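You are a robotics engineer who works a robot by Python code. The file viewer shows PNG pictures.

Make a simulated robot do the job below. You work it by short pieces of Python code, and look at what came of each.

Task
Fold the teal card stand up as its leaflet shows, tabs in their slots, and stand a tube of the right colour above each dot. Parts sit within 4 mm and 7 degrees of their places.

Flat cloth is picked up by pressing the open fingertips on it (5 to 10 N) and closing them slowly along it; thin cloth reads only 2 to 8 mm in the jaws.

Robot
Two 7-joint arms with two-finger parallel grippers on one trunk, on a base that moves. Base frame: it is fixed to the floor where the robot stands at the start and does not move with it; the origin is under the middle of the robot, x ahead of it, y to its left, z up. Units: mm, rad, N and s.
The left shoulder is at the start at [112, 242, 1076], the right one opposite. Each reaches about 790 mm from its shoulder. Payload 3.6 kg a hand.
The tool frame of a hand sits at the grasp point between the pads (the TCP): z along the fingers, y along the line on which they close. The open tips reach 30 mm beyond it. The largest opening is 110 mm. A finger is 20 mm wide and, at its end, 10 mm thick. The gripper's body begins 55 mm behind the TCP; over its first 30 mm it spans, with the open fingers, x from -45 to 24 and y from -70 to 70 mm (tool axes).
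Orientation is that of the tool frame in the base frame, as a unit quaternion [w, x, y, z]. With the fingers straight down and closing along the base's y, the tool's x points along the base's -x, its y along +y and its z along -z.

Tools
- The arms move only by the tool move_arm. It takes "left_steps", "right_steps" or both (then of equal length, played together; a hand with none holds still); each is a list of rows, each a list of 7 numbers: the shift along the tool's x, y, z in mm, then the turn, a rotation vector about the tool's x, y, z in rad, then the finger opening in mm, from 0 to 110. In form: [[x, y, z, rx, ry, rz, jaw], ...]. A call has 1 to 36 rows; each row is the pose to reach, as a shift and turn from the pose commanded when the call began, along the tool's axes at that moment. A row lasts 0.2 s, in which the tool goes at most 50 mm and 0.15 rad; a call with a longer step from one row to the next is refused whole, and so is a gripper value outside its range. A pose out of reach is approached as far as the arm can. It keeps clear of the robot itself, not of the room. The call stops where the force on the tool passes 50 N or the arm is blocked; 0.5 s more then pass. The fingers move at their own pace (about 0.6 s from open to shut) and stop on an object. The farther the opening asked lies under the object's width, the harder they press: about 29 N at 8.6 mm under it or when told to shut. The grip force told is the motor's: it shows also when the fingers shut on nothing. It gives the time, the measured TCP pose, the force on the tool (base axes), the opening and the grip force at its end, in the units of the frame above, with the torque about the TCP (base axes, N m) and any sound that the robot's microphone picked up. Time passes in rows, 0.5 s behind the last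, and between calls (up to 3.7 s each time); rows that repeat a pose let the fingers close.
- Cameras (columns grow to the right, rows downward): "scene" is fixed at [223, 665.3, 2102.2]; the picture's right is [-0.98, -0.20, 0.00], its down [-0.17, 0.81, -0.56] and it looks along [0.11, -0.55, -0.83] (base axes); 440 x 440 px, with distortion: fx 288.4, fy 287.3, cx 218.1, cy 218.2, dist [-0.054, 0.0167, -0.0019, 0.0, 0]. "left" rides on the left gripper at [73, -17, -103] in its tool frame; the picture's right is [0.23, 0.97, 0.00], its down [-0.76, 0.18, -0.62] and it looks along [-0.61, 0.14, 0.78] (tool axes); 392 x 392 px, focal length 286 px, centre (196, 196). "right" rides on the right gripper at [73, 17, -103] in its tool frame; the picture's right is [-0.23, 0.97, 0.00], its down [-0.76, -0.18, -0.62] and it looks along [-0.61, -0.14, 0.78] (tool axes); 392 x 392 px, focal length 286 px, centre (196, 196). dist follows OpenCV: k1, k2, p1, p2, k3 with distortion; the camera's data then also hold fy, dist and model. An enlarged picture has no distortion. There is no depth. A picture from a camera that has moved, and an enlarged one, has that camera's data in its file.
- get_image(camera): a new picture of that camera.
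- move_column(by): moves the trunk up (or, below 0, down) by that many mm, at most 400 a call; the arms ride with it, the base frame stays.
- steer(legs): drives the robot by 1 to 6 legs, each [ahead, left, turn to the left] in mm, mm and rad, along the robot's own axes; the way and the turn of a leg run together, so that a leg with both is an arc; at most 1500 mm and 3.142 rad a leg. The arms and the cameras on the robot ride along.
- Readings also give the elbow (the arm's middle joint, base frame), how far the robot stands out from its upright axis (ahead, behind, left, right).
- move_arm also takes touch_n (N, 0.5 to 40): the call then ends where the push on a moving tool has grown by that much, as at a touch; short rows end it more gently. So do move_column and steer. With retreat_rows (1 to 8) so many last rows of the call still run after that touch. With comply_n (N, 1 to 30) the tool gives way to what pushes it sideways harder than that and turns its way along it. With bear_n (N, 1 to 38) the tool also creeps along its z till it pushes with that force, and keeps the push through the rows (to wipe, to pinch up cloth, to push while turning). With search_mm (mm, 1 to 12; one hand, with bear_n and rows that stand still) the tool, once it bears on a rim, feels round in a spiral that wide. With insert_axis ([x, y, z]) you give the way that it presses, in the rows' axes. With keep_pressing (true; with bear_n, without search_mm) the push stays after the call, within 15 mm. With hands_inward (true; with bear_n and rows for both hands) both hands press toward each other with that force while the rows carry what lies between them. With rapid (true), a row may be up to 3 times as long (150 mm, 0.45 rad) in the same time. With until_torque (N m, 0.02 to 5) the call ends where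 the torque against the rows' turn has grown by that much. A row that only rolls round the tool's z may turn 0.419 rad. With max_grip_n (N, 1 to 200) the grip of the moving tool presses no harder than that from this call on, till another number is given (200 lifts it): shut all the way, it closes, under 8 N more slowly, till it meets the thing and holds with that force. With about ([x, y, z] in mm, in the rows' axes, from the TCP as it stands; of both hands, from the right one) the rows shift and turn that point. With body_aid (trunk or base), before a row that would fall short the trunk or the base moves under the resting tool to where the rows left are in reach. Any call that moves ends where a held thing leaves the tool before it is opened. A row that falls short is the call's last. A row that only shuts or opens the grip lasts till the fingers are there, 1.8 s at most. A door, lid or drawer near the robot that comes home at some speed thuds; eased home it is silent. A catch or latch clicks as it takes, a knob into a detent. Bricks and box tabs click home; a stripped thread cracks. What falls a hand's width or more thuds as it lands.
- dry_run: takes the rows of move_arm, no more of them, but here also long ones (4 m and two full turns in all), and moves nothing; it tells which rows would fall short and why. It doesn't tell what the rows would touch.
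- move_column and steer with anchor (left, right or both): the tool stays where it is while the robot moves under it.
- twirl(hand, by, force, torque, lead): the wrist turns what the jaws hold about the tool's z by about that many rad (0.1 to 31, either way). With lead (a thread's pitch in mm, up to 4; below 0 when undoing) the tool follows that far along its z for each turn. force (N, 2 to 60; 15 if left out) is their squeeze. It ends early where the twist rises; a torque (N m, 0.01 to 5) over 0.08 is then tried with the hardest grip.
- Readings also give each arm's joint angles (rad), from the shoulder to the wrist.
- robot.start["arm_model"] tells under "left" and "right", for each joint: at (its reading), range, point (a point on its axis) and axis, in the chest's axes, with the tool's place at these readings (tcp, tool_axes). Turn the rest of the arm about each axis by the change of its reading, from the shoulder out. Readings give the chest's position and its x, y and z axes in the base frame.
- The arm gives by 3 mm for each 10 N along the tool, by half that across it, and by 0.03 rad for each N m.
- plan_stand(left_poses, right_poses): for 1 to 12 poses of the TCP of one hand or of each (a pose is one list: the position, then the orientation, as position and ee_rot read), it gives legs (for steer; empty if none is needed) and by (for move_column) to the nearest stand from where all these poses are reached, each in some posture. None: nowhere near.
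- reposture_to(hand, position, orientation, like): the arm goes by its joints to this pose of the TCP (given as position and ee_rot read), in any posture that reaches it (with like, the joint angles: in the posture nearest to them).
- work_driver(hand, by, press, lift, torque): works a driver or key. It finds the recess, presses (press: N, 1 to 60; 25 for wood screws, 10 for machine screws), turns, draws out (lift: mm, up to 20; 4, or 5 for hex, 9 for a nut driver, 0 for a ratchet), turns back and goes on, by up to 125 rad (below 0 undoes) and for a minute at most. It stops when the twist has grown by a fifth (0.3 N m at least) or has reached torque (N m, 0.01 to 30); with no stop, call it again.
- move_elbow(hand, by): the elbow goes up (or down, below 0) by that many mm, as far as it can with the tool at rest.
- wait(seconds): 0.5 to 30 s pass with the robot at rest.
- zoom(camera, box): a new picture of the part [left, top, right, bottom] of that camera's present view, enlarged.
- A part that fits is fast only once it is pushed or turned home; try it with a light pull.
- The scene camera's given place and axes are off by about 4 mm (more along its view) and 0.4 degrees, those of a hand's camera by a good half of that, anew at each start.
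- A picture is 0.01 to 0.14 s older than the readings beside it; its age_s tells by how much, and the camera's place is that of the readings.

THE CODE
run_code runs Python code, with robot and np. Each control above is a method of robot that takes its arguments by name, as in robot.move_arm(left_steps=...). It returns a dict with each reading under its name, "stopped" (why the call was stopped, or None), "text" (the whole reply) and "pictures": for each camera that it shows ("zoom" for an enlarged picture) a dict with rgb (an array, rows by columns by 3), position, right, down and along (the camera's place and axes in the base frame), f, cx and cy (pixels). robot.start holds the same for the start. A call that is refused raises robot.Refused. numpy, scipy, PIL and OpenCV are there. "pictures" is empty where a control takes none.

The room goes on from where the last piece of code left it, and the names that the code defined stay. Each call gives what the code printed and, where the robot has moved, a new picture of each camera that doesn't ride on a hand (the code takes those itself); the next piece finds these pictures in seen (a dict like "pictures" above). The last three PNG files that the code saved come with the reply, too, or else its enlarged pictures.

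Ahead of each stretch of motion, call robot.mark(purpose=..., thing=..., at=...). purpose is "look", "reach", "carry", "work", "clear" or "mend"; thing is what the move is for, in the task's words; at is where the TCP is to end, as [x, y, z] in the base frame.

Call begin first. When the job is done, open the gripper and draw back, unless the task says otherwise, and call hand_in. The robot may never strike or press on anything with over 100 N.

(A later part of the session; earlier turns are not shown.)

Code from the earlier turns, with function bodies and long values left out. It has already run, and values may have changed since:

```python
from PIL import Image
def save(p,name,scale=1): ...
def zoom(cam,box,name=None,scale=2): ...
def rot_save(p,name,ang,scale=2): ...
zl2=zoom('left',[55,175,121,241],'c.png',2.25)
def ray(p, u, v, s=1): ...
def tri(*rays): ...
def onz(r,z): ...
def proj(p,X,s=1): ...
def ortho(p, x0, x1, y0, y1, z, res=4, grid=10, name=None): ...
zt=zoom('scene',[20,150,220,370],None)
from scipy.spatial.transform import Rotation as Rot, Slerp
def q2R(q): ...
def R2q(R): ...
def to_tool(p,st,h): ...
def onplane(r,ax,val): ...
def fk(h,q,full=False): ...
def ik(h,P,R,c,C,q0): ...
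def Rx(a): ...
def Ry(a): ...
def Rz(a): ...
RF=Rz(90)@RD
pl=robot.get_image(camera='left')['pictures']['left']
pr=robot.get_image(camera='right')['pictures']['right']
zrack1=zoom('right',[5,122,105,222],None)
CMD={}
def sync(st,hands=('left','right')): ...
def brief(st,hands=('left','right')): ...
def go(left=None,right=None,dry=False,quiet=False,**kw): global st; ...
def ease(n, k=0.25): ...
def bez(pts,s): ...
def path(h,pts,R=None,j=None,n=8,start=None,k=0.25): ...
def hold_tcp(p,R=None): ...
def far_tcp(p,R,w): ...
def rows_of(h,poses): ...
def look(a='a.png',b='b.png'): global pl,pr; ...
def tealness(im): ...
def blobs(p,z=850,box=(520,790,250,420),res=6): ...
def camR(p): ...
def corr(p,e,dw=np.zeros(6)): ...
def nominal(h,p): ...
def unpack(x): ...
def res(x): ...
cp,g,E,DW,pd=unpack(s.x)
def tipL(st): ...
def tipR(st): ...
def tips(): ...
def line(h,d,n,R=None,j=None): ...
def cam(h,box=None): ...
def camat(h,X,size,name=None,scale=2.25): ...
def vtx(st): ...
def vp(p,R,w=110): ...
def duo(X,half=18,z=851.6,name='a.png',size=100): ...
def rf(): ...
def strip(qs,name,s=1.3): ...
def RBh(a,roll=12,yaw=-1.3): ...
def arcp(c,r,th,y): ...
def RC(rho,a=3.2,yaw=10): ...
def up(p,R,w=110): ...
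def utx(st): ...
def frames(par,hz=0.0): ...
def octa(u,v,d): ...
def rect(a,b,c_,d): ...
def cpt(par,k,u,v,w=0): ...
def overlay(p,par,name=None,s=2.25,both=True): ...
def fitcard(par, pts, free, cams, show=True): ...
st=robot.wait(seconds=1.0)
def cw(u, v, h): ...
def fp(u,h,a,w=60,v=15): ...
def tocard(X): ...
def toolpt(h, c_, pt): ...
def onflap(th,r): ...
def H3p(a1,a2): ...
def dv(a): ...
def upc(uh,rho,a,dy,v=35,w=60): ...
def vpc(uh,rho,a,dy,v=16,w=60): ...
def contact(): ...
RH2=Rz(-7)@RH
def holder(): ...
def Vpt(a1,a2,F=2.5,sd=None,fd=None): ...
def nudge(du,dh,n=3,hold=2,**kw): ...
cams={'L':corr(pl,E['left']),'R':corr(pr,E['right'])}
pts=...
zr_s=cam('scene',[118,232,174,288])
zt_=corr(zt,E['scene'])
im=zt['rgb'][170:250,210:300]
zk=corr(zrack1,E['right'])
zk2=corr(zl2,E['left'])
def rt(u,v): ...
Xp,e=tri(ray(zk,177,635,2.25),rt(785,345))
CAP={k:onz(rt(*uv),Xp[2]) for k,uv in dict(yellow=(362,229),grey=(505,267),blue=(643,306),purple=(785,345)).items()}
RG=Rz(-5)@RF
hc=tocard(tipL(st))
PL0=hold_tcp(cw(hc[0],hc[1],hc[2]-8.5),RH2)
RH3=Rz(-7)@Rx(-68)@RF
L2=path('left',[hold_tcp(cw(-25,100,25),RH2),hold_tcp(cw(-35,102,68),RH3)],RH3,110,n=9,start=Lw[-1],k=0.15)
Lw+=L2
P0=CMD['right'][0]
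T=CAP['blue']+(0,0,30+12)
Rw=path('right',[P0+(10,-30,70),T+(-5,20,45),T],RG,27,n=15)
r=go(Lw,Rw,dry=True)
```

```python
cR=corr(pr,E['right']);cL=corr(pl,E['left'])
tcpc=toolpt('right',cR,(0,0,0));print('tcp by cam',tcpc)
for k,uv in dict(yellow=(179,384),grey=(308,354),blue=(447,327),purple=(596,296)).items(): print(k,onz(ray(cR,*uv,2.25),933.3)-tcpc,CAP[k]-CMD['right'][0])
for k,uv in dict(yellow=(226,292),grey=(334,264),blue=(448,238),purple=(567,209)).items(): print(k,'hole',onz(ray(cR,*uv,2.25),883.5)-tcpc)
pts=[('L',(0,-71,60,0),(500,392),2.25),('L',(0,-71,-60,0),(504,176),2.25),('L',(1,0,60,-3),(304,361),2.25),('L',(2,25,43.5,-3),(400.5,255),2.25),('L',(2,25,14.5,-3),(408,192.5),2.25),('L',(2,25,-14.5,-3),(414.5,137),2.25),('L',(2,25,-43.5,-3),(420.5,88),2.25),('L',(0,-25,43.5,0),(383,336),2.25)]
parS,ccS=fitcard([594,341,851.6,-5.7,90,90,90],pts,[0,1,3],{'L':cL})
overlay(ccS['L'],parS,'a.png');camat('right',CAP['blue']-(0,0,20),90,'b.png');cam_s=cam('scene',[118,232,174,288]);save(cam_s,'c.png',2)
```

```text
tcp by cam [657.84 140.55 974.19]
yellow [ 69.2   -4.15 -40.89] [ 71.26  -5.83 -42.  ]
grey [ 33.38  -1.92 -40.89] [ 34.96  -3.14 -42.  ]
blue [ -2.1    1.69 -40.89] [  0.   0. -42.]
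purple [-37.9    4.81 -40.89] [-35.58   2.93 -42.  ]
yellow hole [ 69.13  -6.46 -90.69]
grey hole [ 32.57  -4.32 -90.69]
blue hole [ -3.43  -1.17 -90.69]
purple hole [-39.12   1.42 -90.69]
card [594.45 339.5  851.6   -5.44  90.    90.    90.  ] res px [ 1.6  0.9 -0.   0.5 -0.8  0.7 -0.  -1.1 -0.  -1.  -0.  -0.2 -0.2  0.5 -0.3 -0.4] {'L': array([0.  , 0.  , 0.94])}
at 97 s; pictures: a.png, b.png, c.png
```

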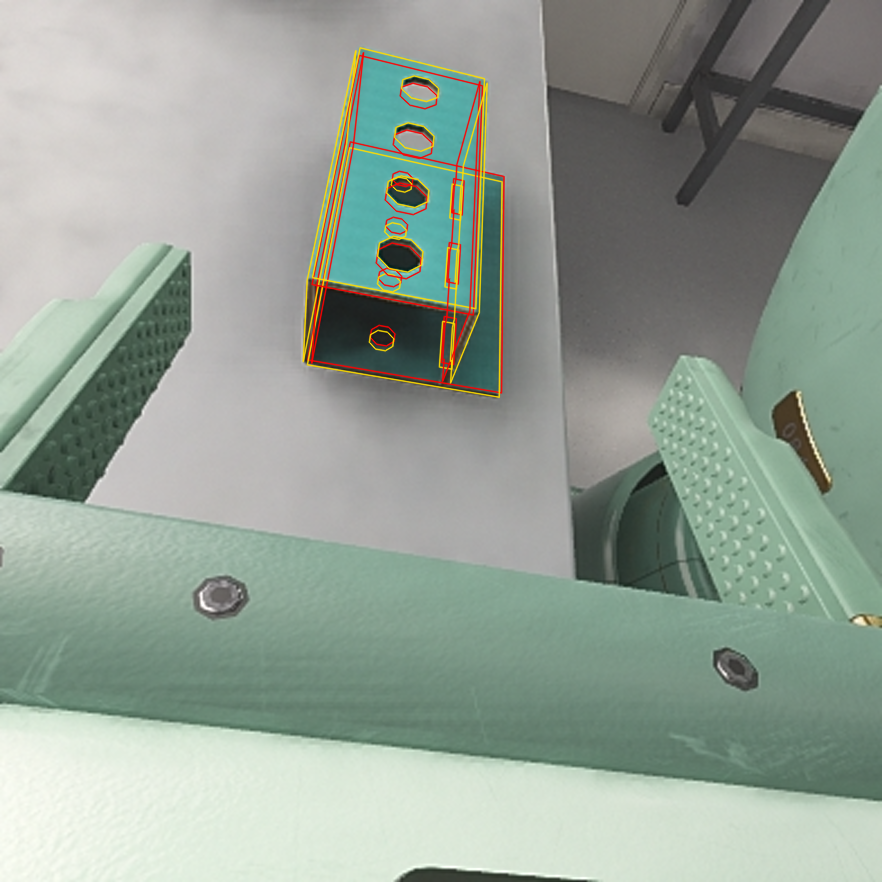

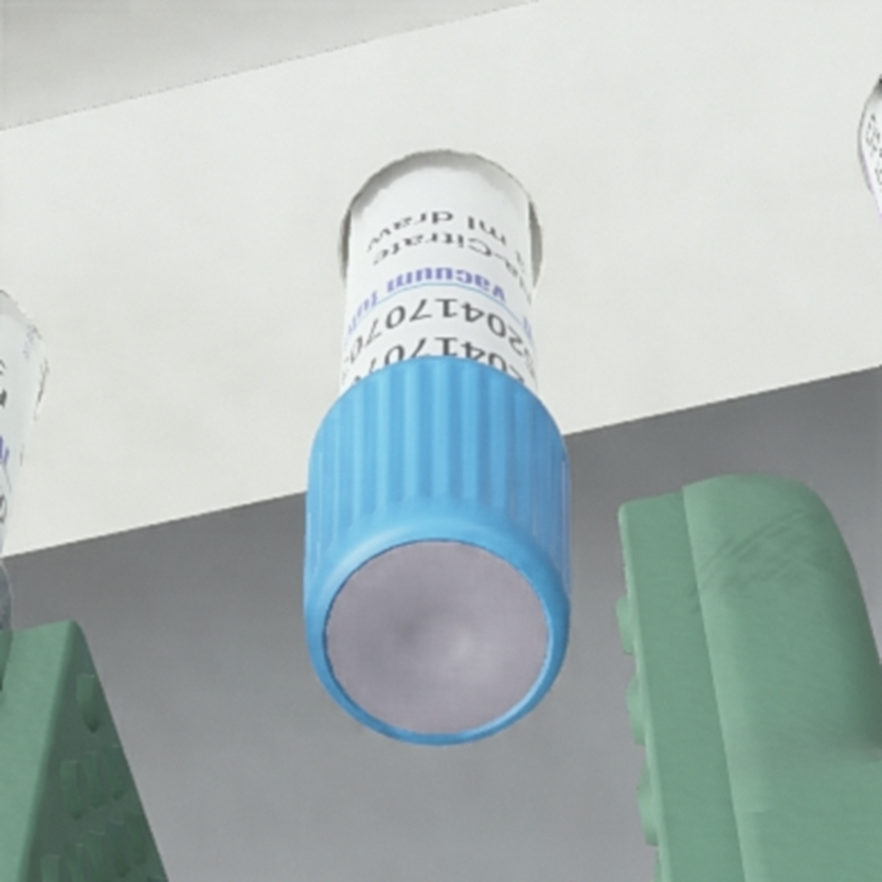

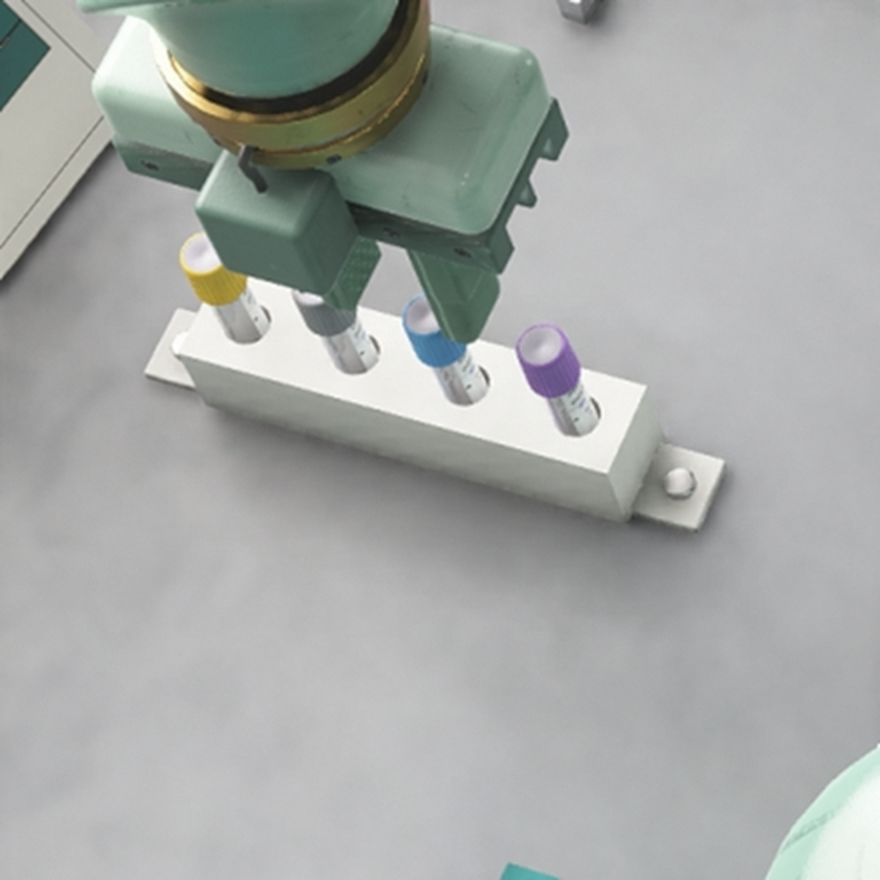

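```python
par=parS.copy()
Ph=CMD['right'][0].copy()
GP={'blue':Ph+(-3.0,2.2,-27.9),'yellow':Ph+(69.1,-3.7,-27.9),'grey':Ph+(32.8,-1.5,-27.9),'purple':Ph+(-38.7,5.4,-27.9)}
LEAN={'blue':2.2,'yellow':1.9,'grey':1.9,'purple':2.6}
HOLE={k:cpt(parS,2,25,v,-3) for k,v in dict(blue=43.5,yellow=14.5,purple=-14.5,grey=-43.5).items()}
def grasp(k):
    R=Rx(-LEAN[k])@RG
    w=path('right',[GP[k]+(0,0.5,16),GP[k]],R,27,n=5)
    go(right=w+[(GP[k],R,0)]*2,max_grip_n=15)
def carry(k,off=(0,0,0),z=1000):
    R=Rx(-LEAN[k])@RG;ax=-R[:,2];T=np.array([HOLE[k][0],HOLE[k][1],z])+off
    robot.mark(purpose='carry',thing=k+' tube',at=[float(HOLE[k][0]),float(HOLE[k][1]),945.])
    w=[(GP[k]+ax*d,R,0) for d in(3,11,23,37)]
    w+=path('right',[GP[k]+(0,5,85),T+(0,-40,25),T],RG,0,n=13,start=w[-1],k=0.2)
    go(right=w)
robot.mark(purpose='reach',thing='blue tube',at=[float(v) for v in GP['blue']])
grasp('blue')
if 11<st['right_width']<18 and st['right_grasp_force']>5:
    carry('blue')
look()
```

```text
t 99.6 stopped: None []
  left [572.8, 470.5, 937.0] [-0.42, -0.549, 0.622, -0.368] F [-0.4, 0.2, 0.1] T [-0.02, 0.01, 0.0] w 109.9 g 0.0
  right [652.2, 141.1, 946.4] [-0.016, -0.675, 0.738, -0.013] F [-0.2, -0.1, 1.1] T [-0.04, 0.05, 0.01] w 14.5 g 14.3
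t 103.8 stopped: None []
  left [572.9, 470.7, 936.9] [-0.42, -0.549, 0.622, -0.368] F [0.1, -0.2, -0.3] T [0.0, -0.01, 0.0] w 109.9 g 0.1
  right [573.2, 384.3, 1000.5] [0.001, -0.674, 0.739, 0.0] F [0.0, 0.5, -0.2] T [0.02, 0.01, 0.01] w 14.5 g 14.5
at 104 s; pictures: scene, a.png, b.png
```

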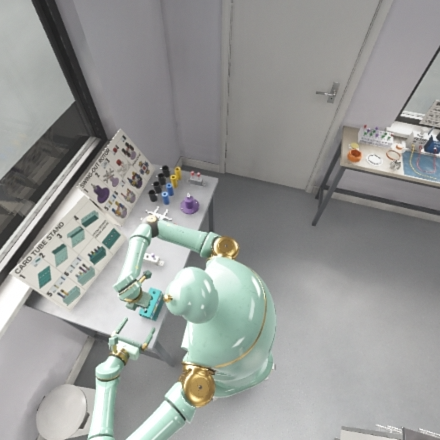

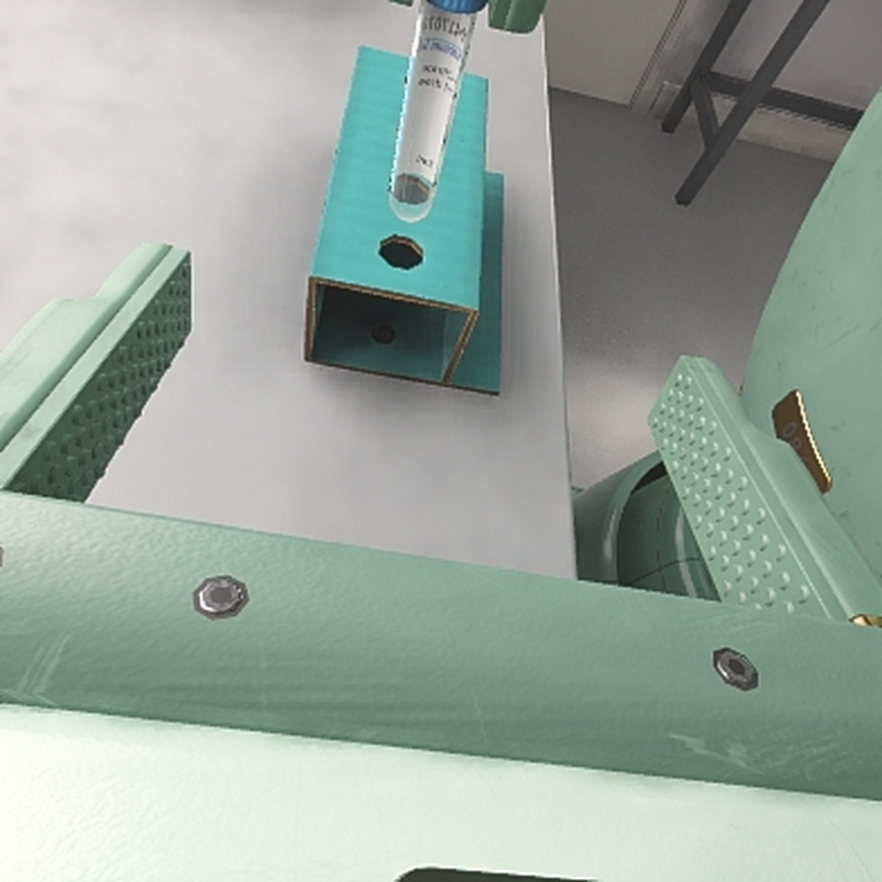

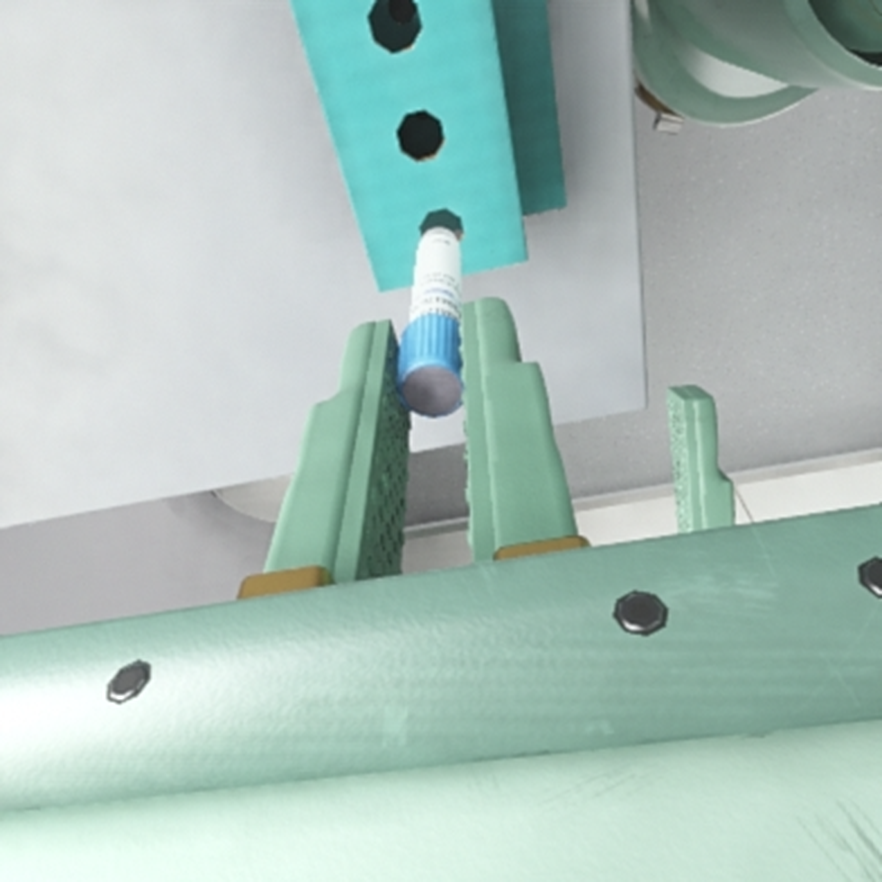

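```python
def tipviews(k):
    global tL,tR
    tL=camat('left',HOLE[k]+(0,0,10),66,'a.png');tR=camat('right',HOLE[k]+(0,0,10),66,'b.png')
tipviews('blue')
```

```text
at 104 s; pictures: a.png, b.png
```

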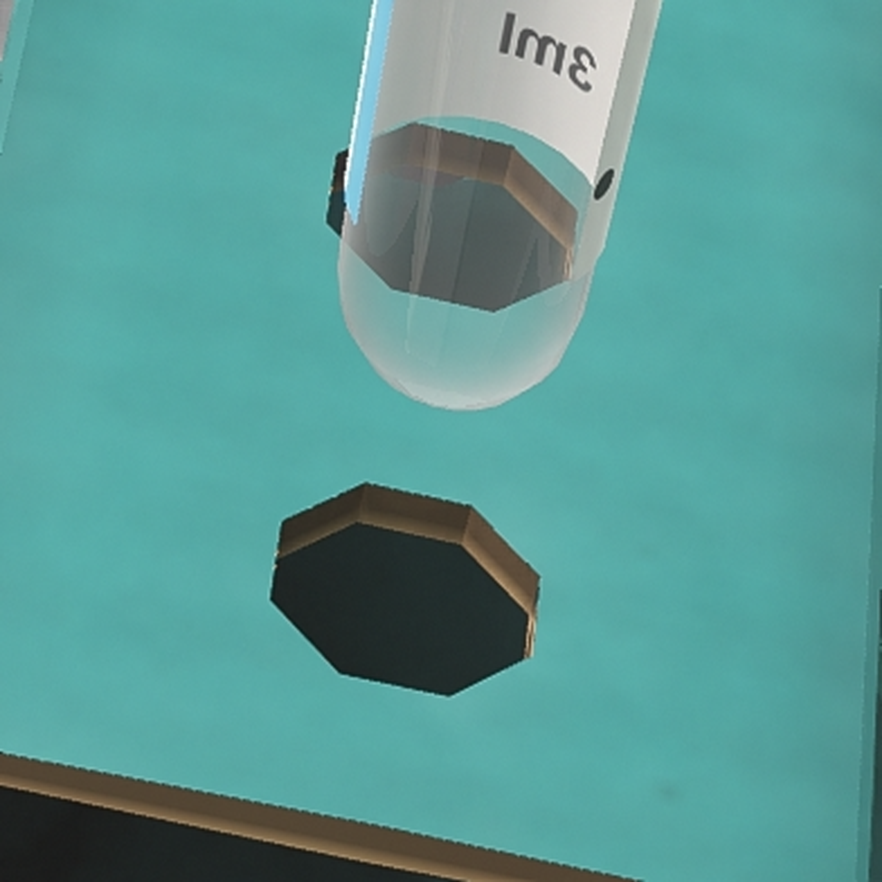

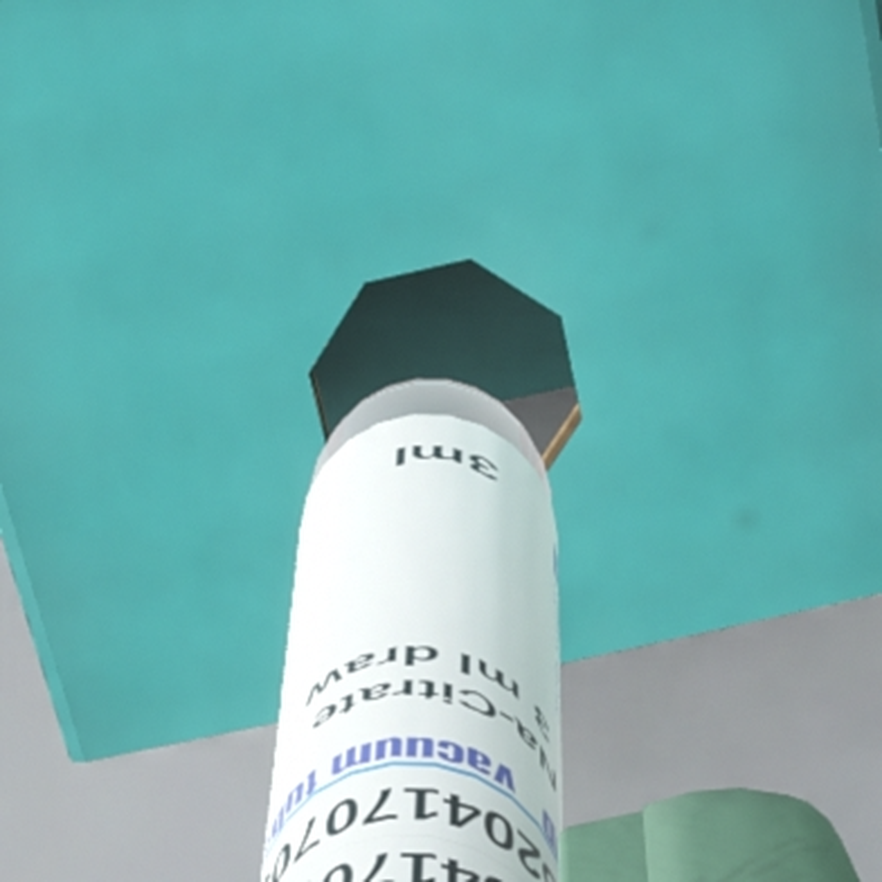

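```python
def reg(c_,X,uv):
    q=dict(c_);q['position']=c_['position']+(X-onz(ray(c_,*uv,2.25),X[2]));return q
def align(k,hl,sl,hr,sr,capuv):
    a=reg(tL,HOLE[k],hl);b=reg(tR,HOLE[k],hr)
    X,e=tri(ray(a,*sl,2.25),ray(b,*sr,2.25));t=toolpt('right',b,(0,0,0))
    cap=onplane(ray(corr(nominal('right',pr),E['right']),*capuv,2.25),2,13)
    print('ball centre - hole',X-HOLE[k],e,'tcp - hole',t-HOLE[k],'cap - hole',toolpt('right',b,cap)-HOLE[k],'cap in tool',cap)
    return X-HOLE[k],toolpt('right',b,cap)-HOLE[k]
ball,cap=align('blue',(405,589),(463,286),(446,397),(429,499),(433,390))
```

```text
ball centre - hole [ 0.17 -1.91 18.49] [0.09, 0.09] tcp - hole [  0.76  -2.21 105.7 ] cap - hole [ 1.36 -1.63 92.71] cap in tool [-0.59 -0.55 13.  ]
at 104 s; pictures: none, as the robot has not moved
```

```python
def insert(k,ball,cap):
    P0,R0,_=CMD['right'];ax=(cap-ball)/np.linalg.norm(cap-ball)
    rv=np.cross(ax,[0,0,1.]);Rc=Rot.from_rotvec(rv).as_matrix();arm=ax*87.2
    P1=P0-arm+Rc@arm-np.array([ball[0],ball[1],0]);D=ball[2]+37.8-0.5
    w=[]
    for s_,d in[(0.5,2),(1,5.5),(1,10)]: w.append((P0+(P1-P0)*s_-(0,0,d),Rot.from_rotvec(rv*s_).as_matrix()@R0,0))
    for d in list(np.linspace(10,D-2,10)[1:])+[D]: w.append((P1-(0,0,d),Rc@R0,0))
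    go(right=w,touch_n=3);print('planned',w[-1][0]);return P1-P0
offB=insert('blue',ball,cap)
look('a.png',None);camat('left',HOLE['blue']-(0,0,25),90,'b.png');
```

```text
t 106.7 stopped: None []
  left [573.0, 470.7, 936.8] [-0.42, -0.549, 0.622, -0.368] F [0.5, 0.6, 0.5] T [0.0, 0.03, 0.02] w 109.9 g 0.2
  right [571.1, 386.6, 943.9] [0.007, -0.675, 0.738, -0.003] F [-0.5, 0.0, -0.5] T [-0.02, -0.02, -0.01] w 14.5 g 14.1
planned [572.12 386.76 944.23]
at 107 s; pictures: scene, a.png, b.png
```

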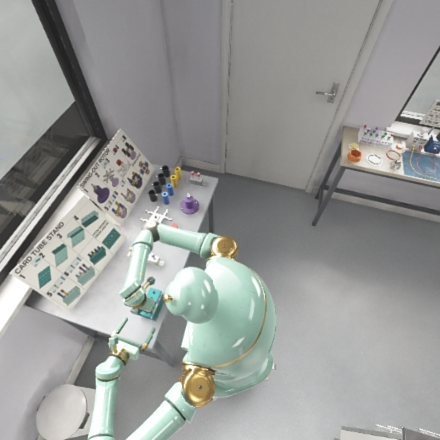

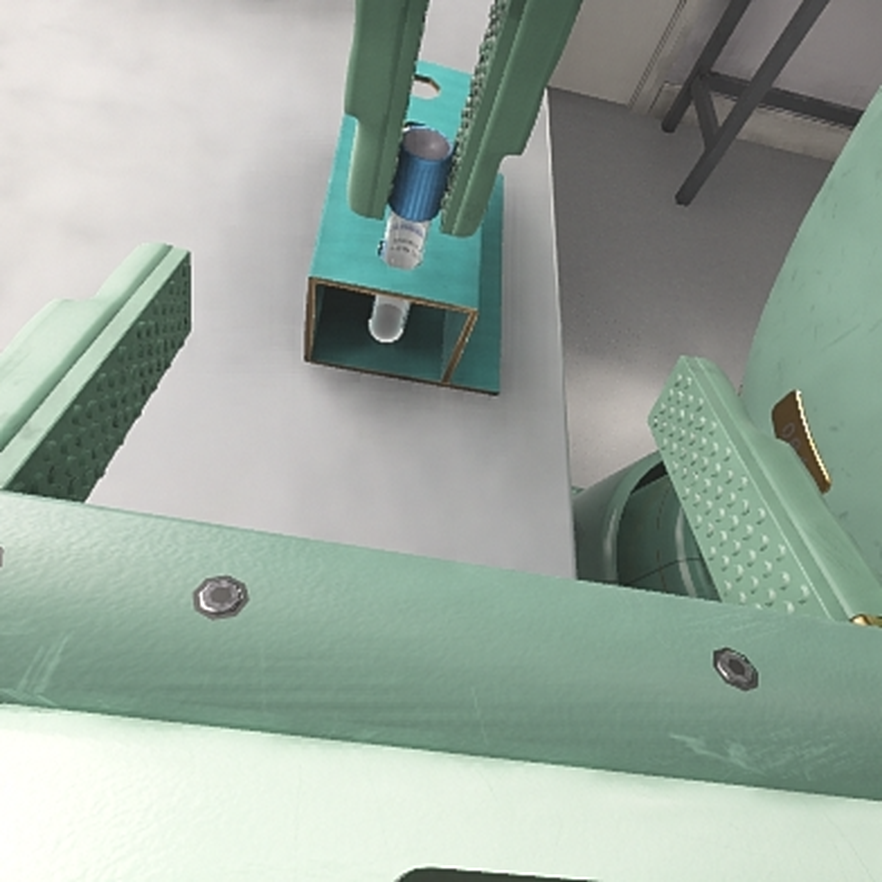

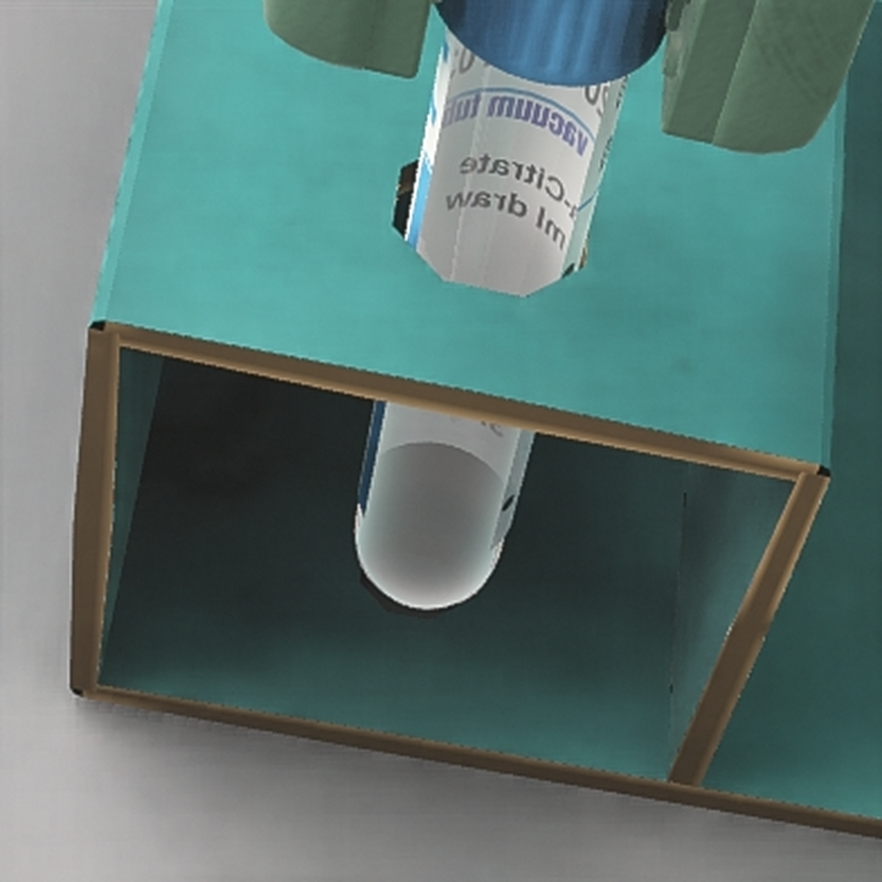

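```python
def release_to(k0,k):
    P0,R0,_=CMD['right']
    robot.mark(purpose='clear',thing=k0+' tube',at=[float(v) for v in P0])
    go(right=[(P0,R0,27)],quiet=True)
    robot.mark(purpose='reach',thing=k+' tube',at=[float(v) for v in GP[k]])
    w=[(P0+(0,0,d),R0,27) for d in(4,13,26)];T=GP[k]+(0,0.9,26)
    w+=path('right',[P0+(0,-5,65),T+(0,15,30),T],Rx(-LEAN[k])@RG,27,n=12,start=w[-1],k=0.2)
    go(right=w)
release_to('blue','yellow');look(None,'a.png');camat('left',HOLE['blue']-(0,0,5),120,'b.png');
```

```text
t 111.0 stopped: None []
  left [572.9, 470.5, 936.9] [-0.42, -0.549, 0.622, -0.368] F [0.2, -0.2, -0.4] T [0.0, 0.02, -0.02] w 109.9 g 0.1
  right [724.0, 135.1, 973.6] [-0.012, -0.677, 0.736, -0.013] F [0.6, 0.9, -0.8] T [-0.02, -0.04, -0.01] w 27.7 g 0.0
at 111 s; pictures: scene, a.png, b.png
```

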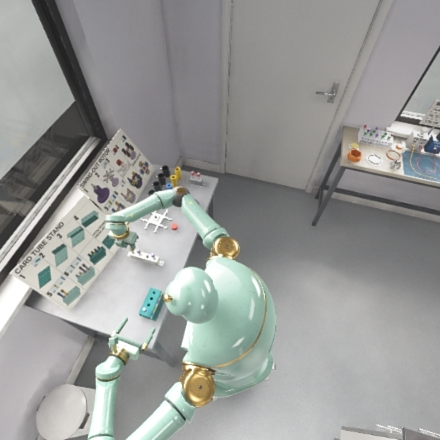

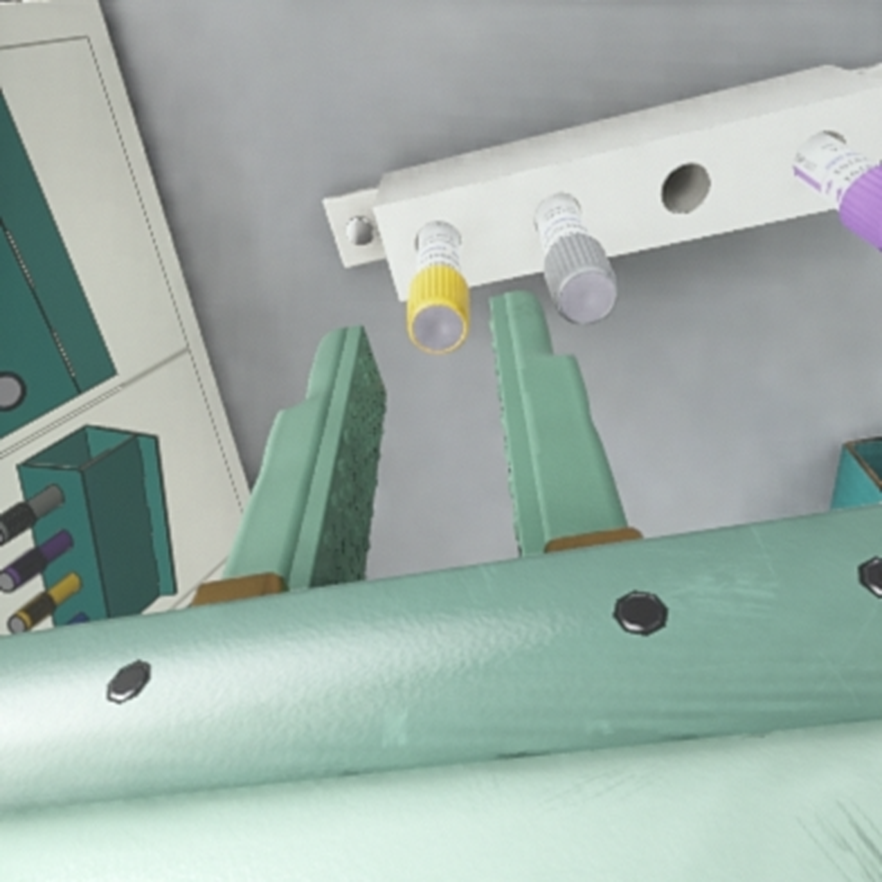

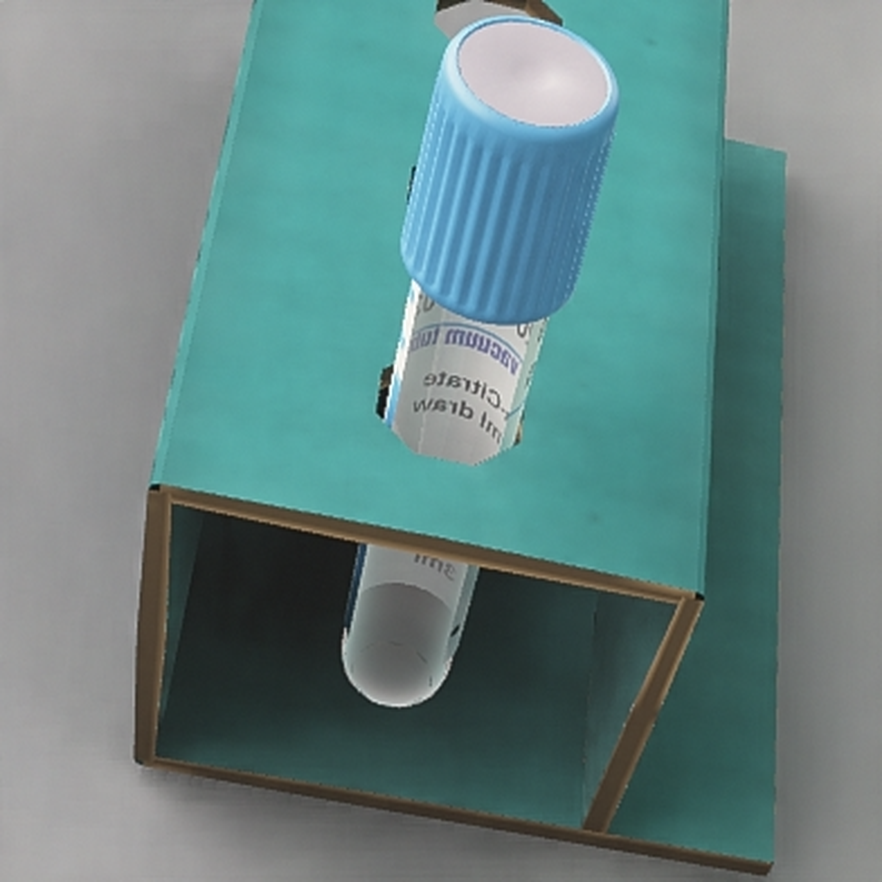

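```python
def capcheck(k,uv):
    c_=corr(pr,E['right']);X=onz(ray(c_,*uv,2.25),933.3)+13*np.array([0,np.sin(np.radians(LEAN[k])),1])
    d=X-toolpt('right',c_,(0,0,0))-(GP[k]-CMD['right'][0]);print('cap error',d)
    GP[k]=GP[k]+np.array([0.6*d[0],0.7*d[1],0]);return d
d=capcheck('yellow',(438,328))
if np.abs(d[:2]).max()<3.5:
    grasp('yellow')
    if 11<st['right_width']<18 and st['right_grasp_force']>5:
        carry('yellow',off=(0,1.5,0),z=998)
        look(None,'c.png');tipviews('yellow')
```

```text
cap error [-0.09  1.02 -1.08]
t 113.5 stopped: None []
  left [572.9, 470.6, 936.9] [-0.42, -0.549, 0.622, -0.368] F [0.0, -0.3, 1.0] T [0.03, -0.02, 0.02] w 109.9 g 0.0
  right [724.6, 136.0, 947.5] [-0.012, -0.676, 0.737, -0.012] F [-0.2, 0.3, 1.5] T [-0.06, -0.06, 0.0] w 14.2 g 13.4
t 117.2 stopped: None []
  left [572.9, 470.7, 936.9] [-0.42, -0.549, 0.622, -0.368] F [-0.7, -0.3, 0.5] T [0.02, 0.0, 0.03] w 109.9 g 0.2
  right [571.4, 358.1, 998.4] [-0.001, -0.675, 0.738, 0.0] F [0.8, 0.0, -0.1] T [0.0, -0.02, -0.02] w 14.2 g 13.8
at 117 s; pictures: scene, c.png, a.png, b.png
```

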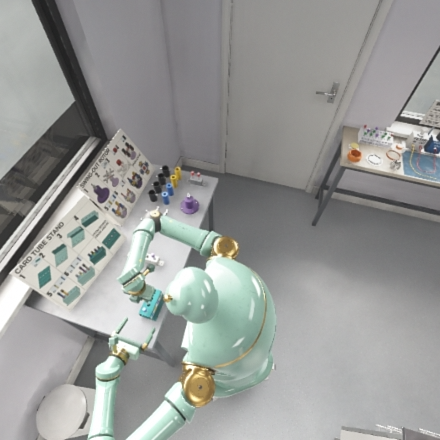

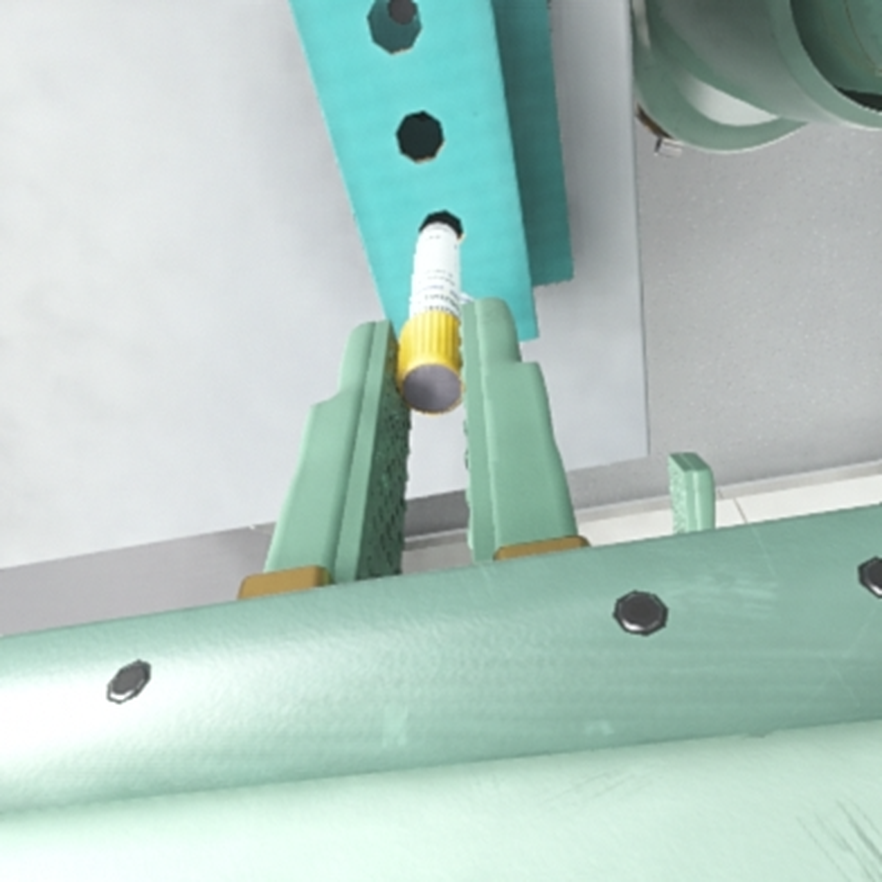

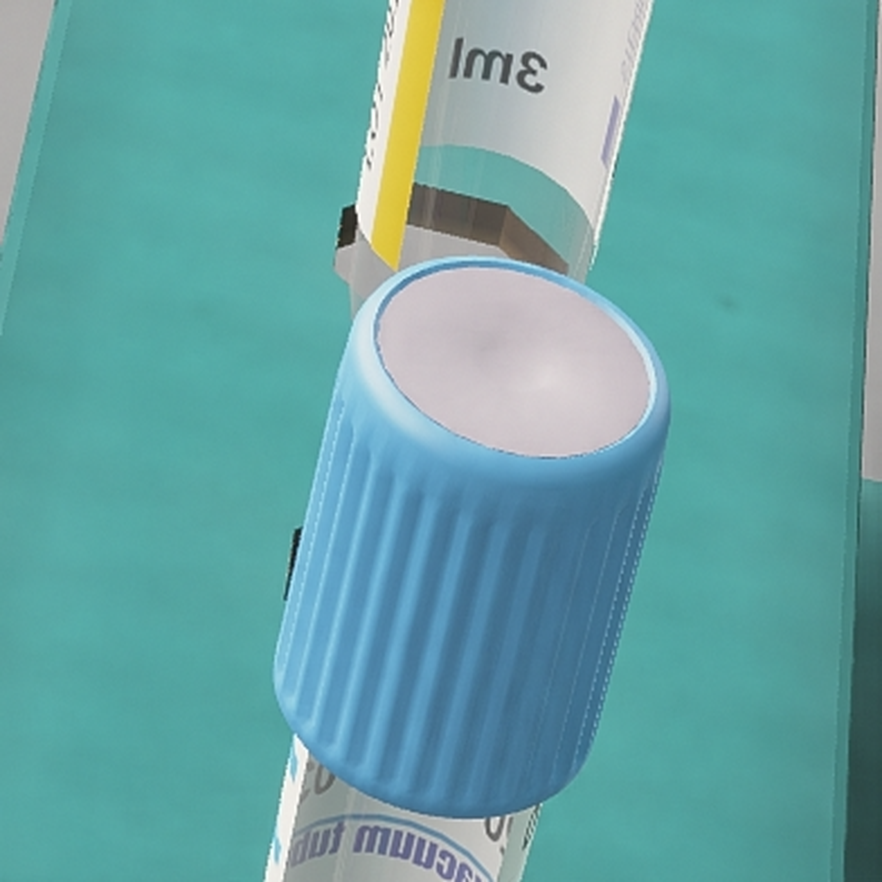

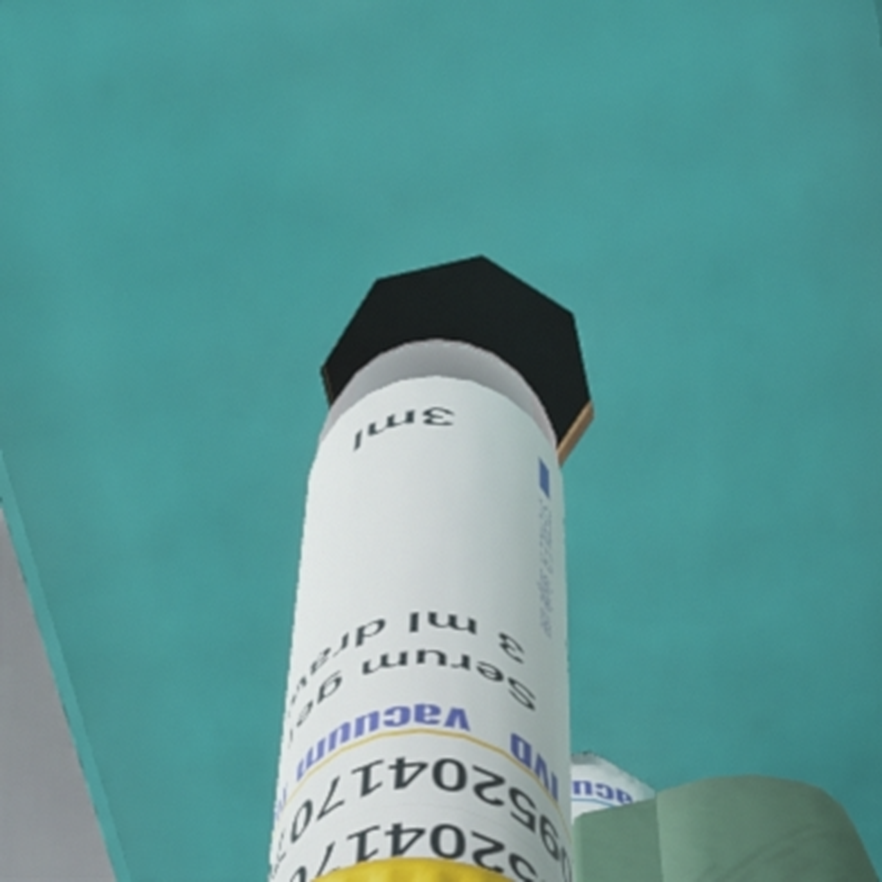

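```python
def align1(k,hr,sr,capuv):
    b=dict(tR);b['position']=b['position']+(0,0,(CMD['right'][0][2]-0.7)-toolpt('right',b,(0,0,0))[2]);b=reg(b,HOLE[k],hr)
    bt=onplane(ray(corr(nominal('right',tR),E['right']),*sr,2.25),2,87.2)
    cap=onplane(ray(corr(nominal('right',pr),E['right']),*capuv,2.25),2,13)
    B=toolpt('right',b,bt)-HOLE[k];Cp=toolpt('right',b,cap)-HOLE[k];print('ball',B,'cap',Cp,'in tool',bt,cap);return B,Cp
ball,cap=align1('yellow',(457,394),(437,460),(433,387))
if np.abs(ball[:2]).max()<4:
    insert('yellow',ball+(0,0,0.5),cap)
look('a.png',None);camat('right',HOLE['yellow'],90,'b.png');
```

```text
ball [ 0.05 -2.99 16.5 ] cap [ 1.13 -1.77 90.7 ] in tool [ 1.38  0.52 87.2 ] [ 0.14 -0.38 13.  ]
t 120.5 stopped: stopped in row 13 (right hand): the force on the tool changed by as much as was asked; the commanded pose now lies on the row's line, as far along as the tool got []
  left [572.8, 470.6, 936.8] [-0.42, -0.549, 0.622, -0.368] F [0.5, -0.8, 0.8] T [-0.02, 0.0, 0.0] w 109.9 g 0.0
  right [570.2, 359.3, 944.9] [0.012, -0.674, 0.739, 0.0] F [-0.9, 0.1, 3.0] T [-0.02, 0.0, -0.03] w 14.2 g 14.1
planned [569.61 359.35 943.72]
at 121 s; pictures: scene, a.png, b.png
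```

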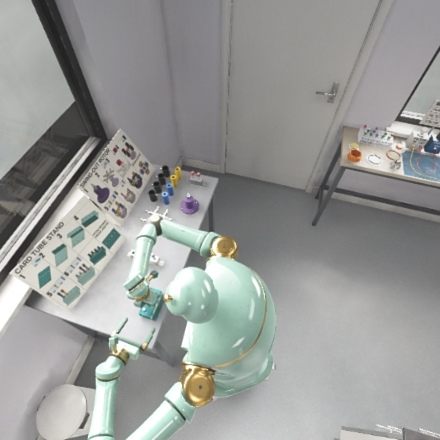

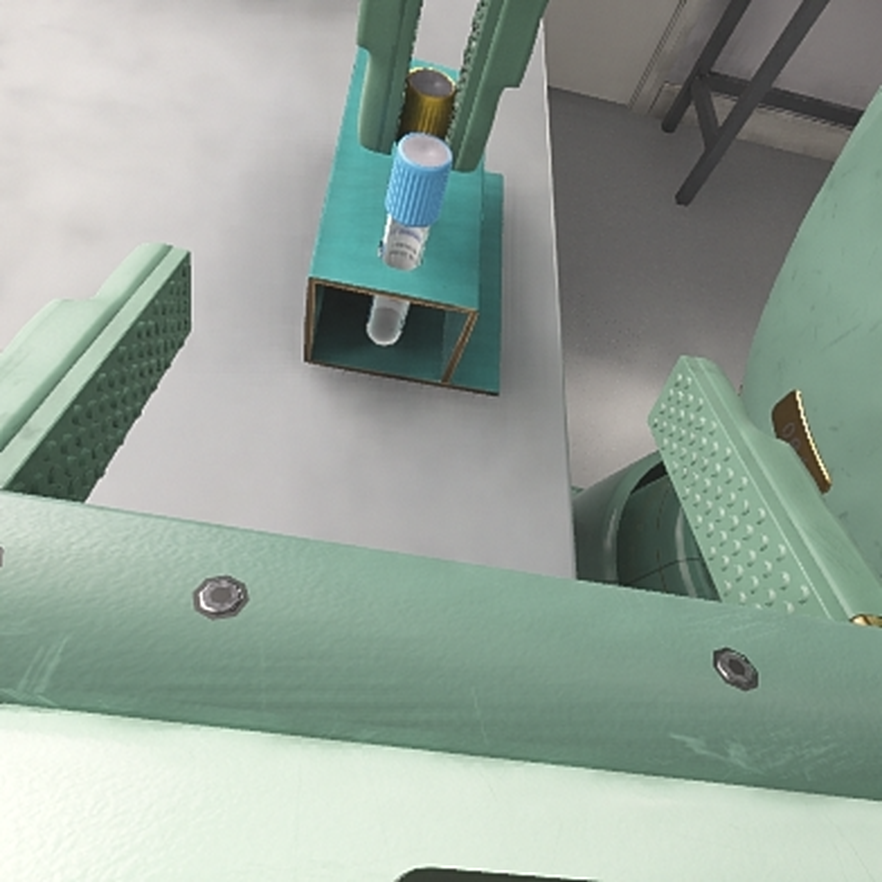

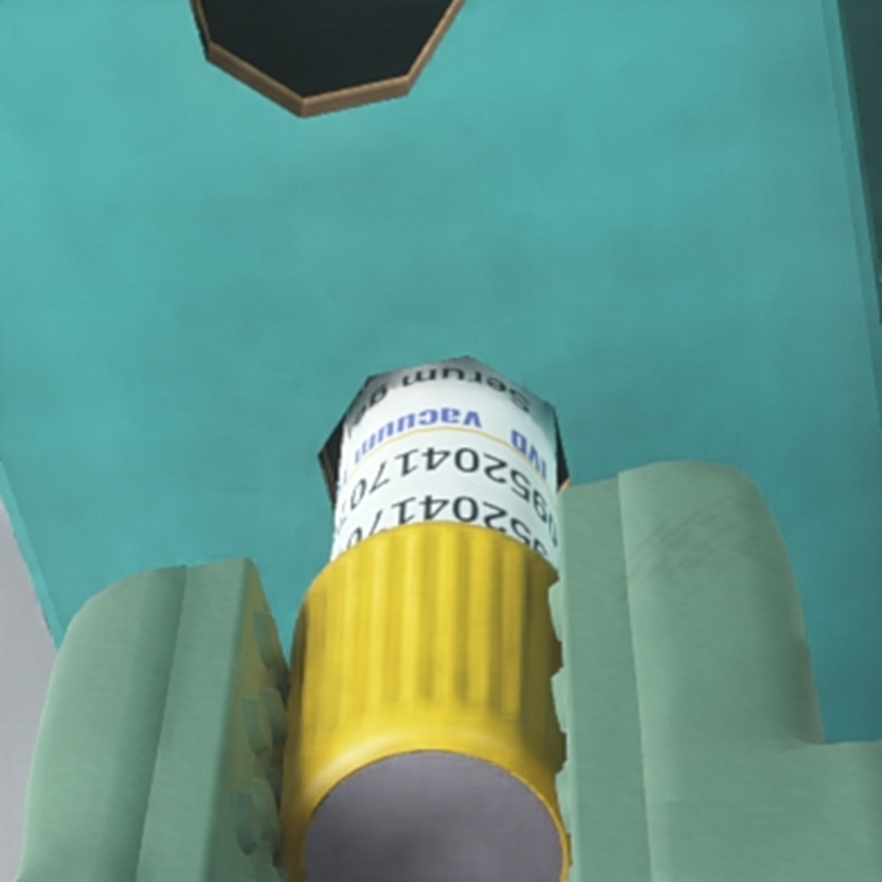

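```python
CMD['right']=(np.array([569.6,359.35,944.3]),CMD['right'][1],0)
release_to('yellow','purple');look('b.png','a.png')
```

```text
t 124.4 stopped: None []
  left [572.8, 470.5, 936.9] [-0.42, -0.549, 0.622, -0.368] F [-0.2, -0.5, 0.9] T [0.02, 0.0, -0.01] w 109.9 g 0.1
  right [616.8, 145.8, 974.1] [-0.015, -0.678, 0.735, -0.014] F [-0.4, -0.2, -0.7] T [0.01, 0.01, -0.02] w 27.3 g 0.1
at 124 s; pictures: scene, b.png, a.png
```

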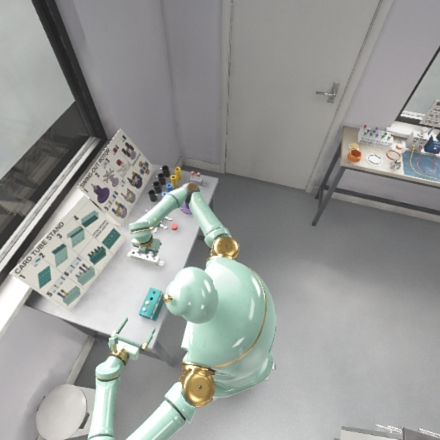

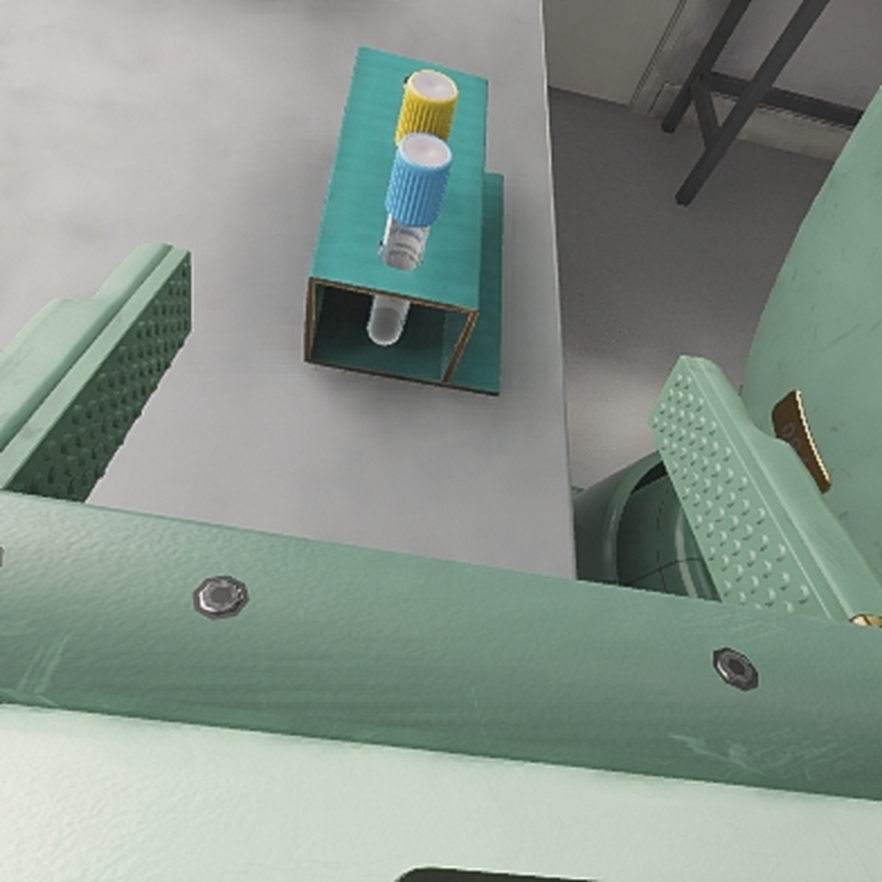

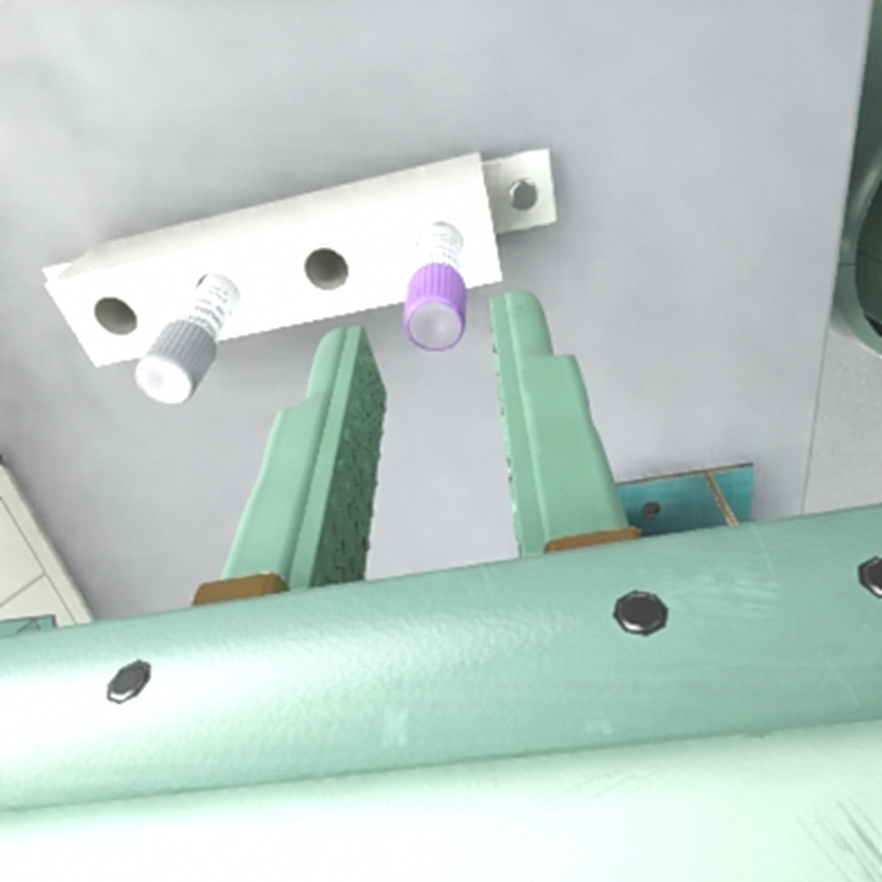

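```python
d=capcheck('purple',(435,324));GP['purple'][2]-=1
if np.abs(d[:2]).max()<3.5:
    grasp('purple')
    if 11<st['right_width']<18 and st['right_grasp_force']>5:
        carry('purple',off=(0,2.5,0),z=997)
        look(None,'c.png');tipviews('purple')
```

```text
cap error [-0.07 -0.94 -0.1 ]
t 126.9 stopped: None []
  left [572.9, 470.6, 936.9] [-0.42, -0.549, 0.622, -0.368] F [-0.2, -0.1, -0.3] T [-0.03, -0.05, 0.0] w 109.9 g 0.0
  right [618.4, 145.4, 946.6] [-0.017, -0.677, 0.736, -0.015] F [0.9, 0.1, 0.5] T [-0.03, -0.01, 0.0] w 14.3 g 14.0
t 130.8 stopped: None []
  left [572.9, 470.6, 936.9] [-0.42, -0.549, 0.622, -0.368] F [-1.3, 0.0, 0.2] T [0.0, -0.02, 0.01] w 109.9 g 0.0
  right [569.0, 329.6, 997.2] [-0.001, -0.676, 0.737, 0.0] F [0.0, 0.1, -0.2] T [0.01, -0.01, 0.05] w 14.2 g 14.6
at 131 s; pictures: scene, c.png, a.png, b.png
```

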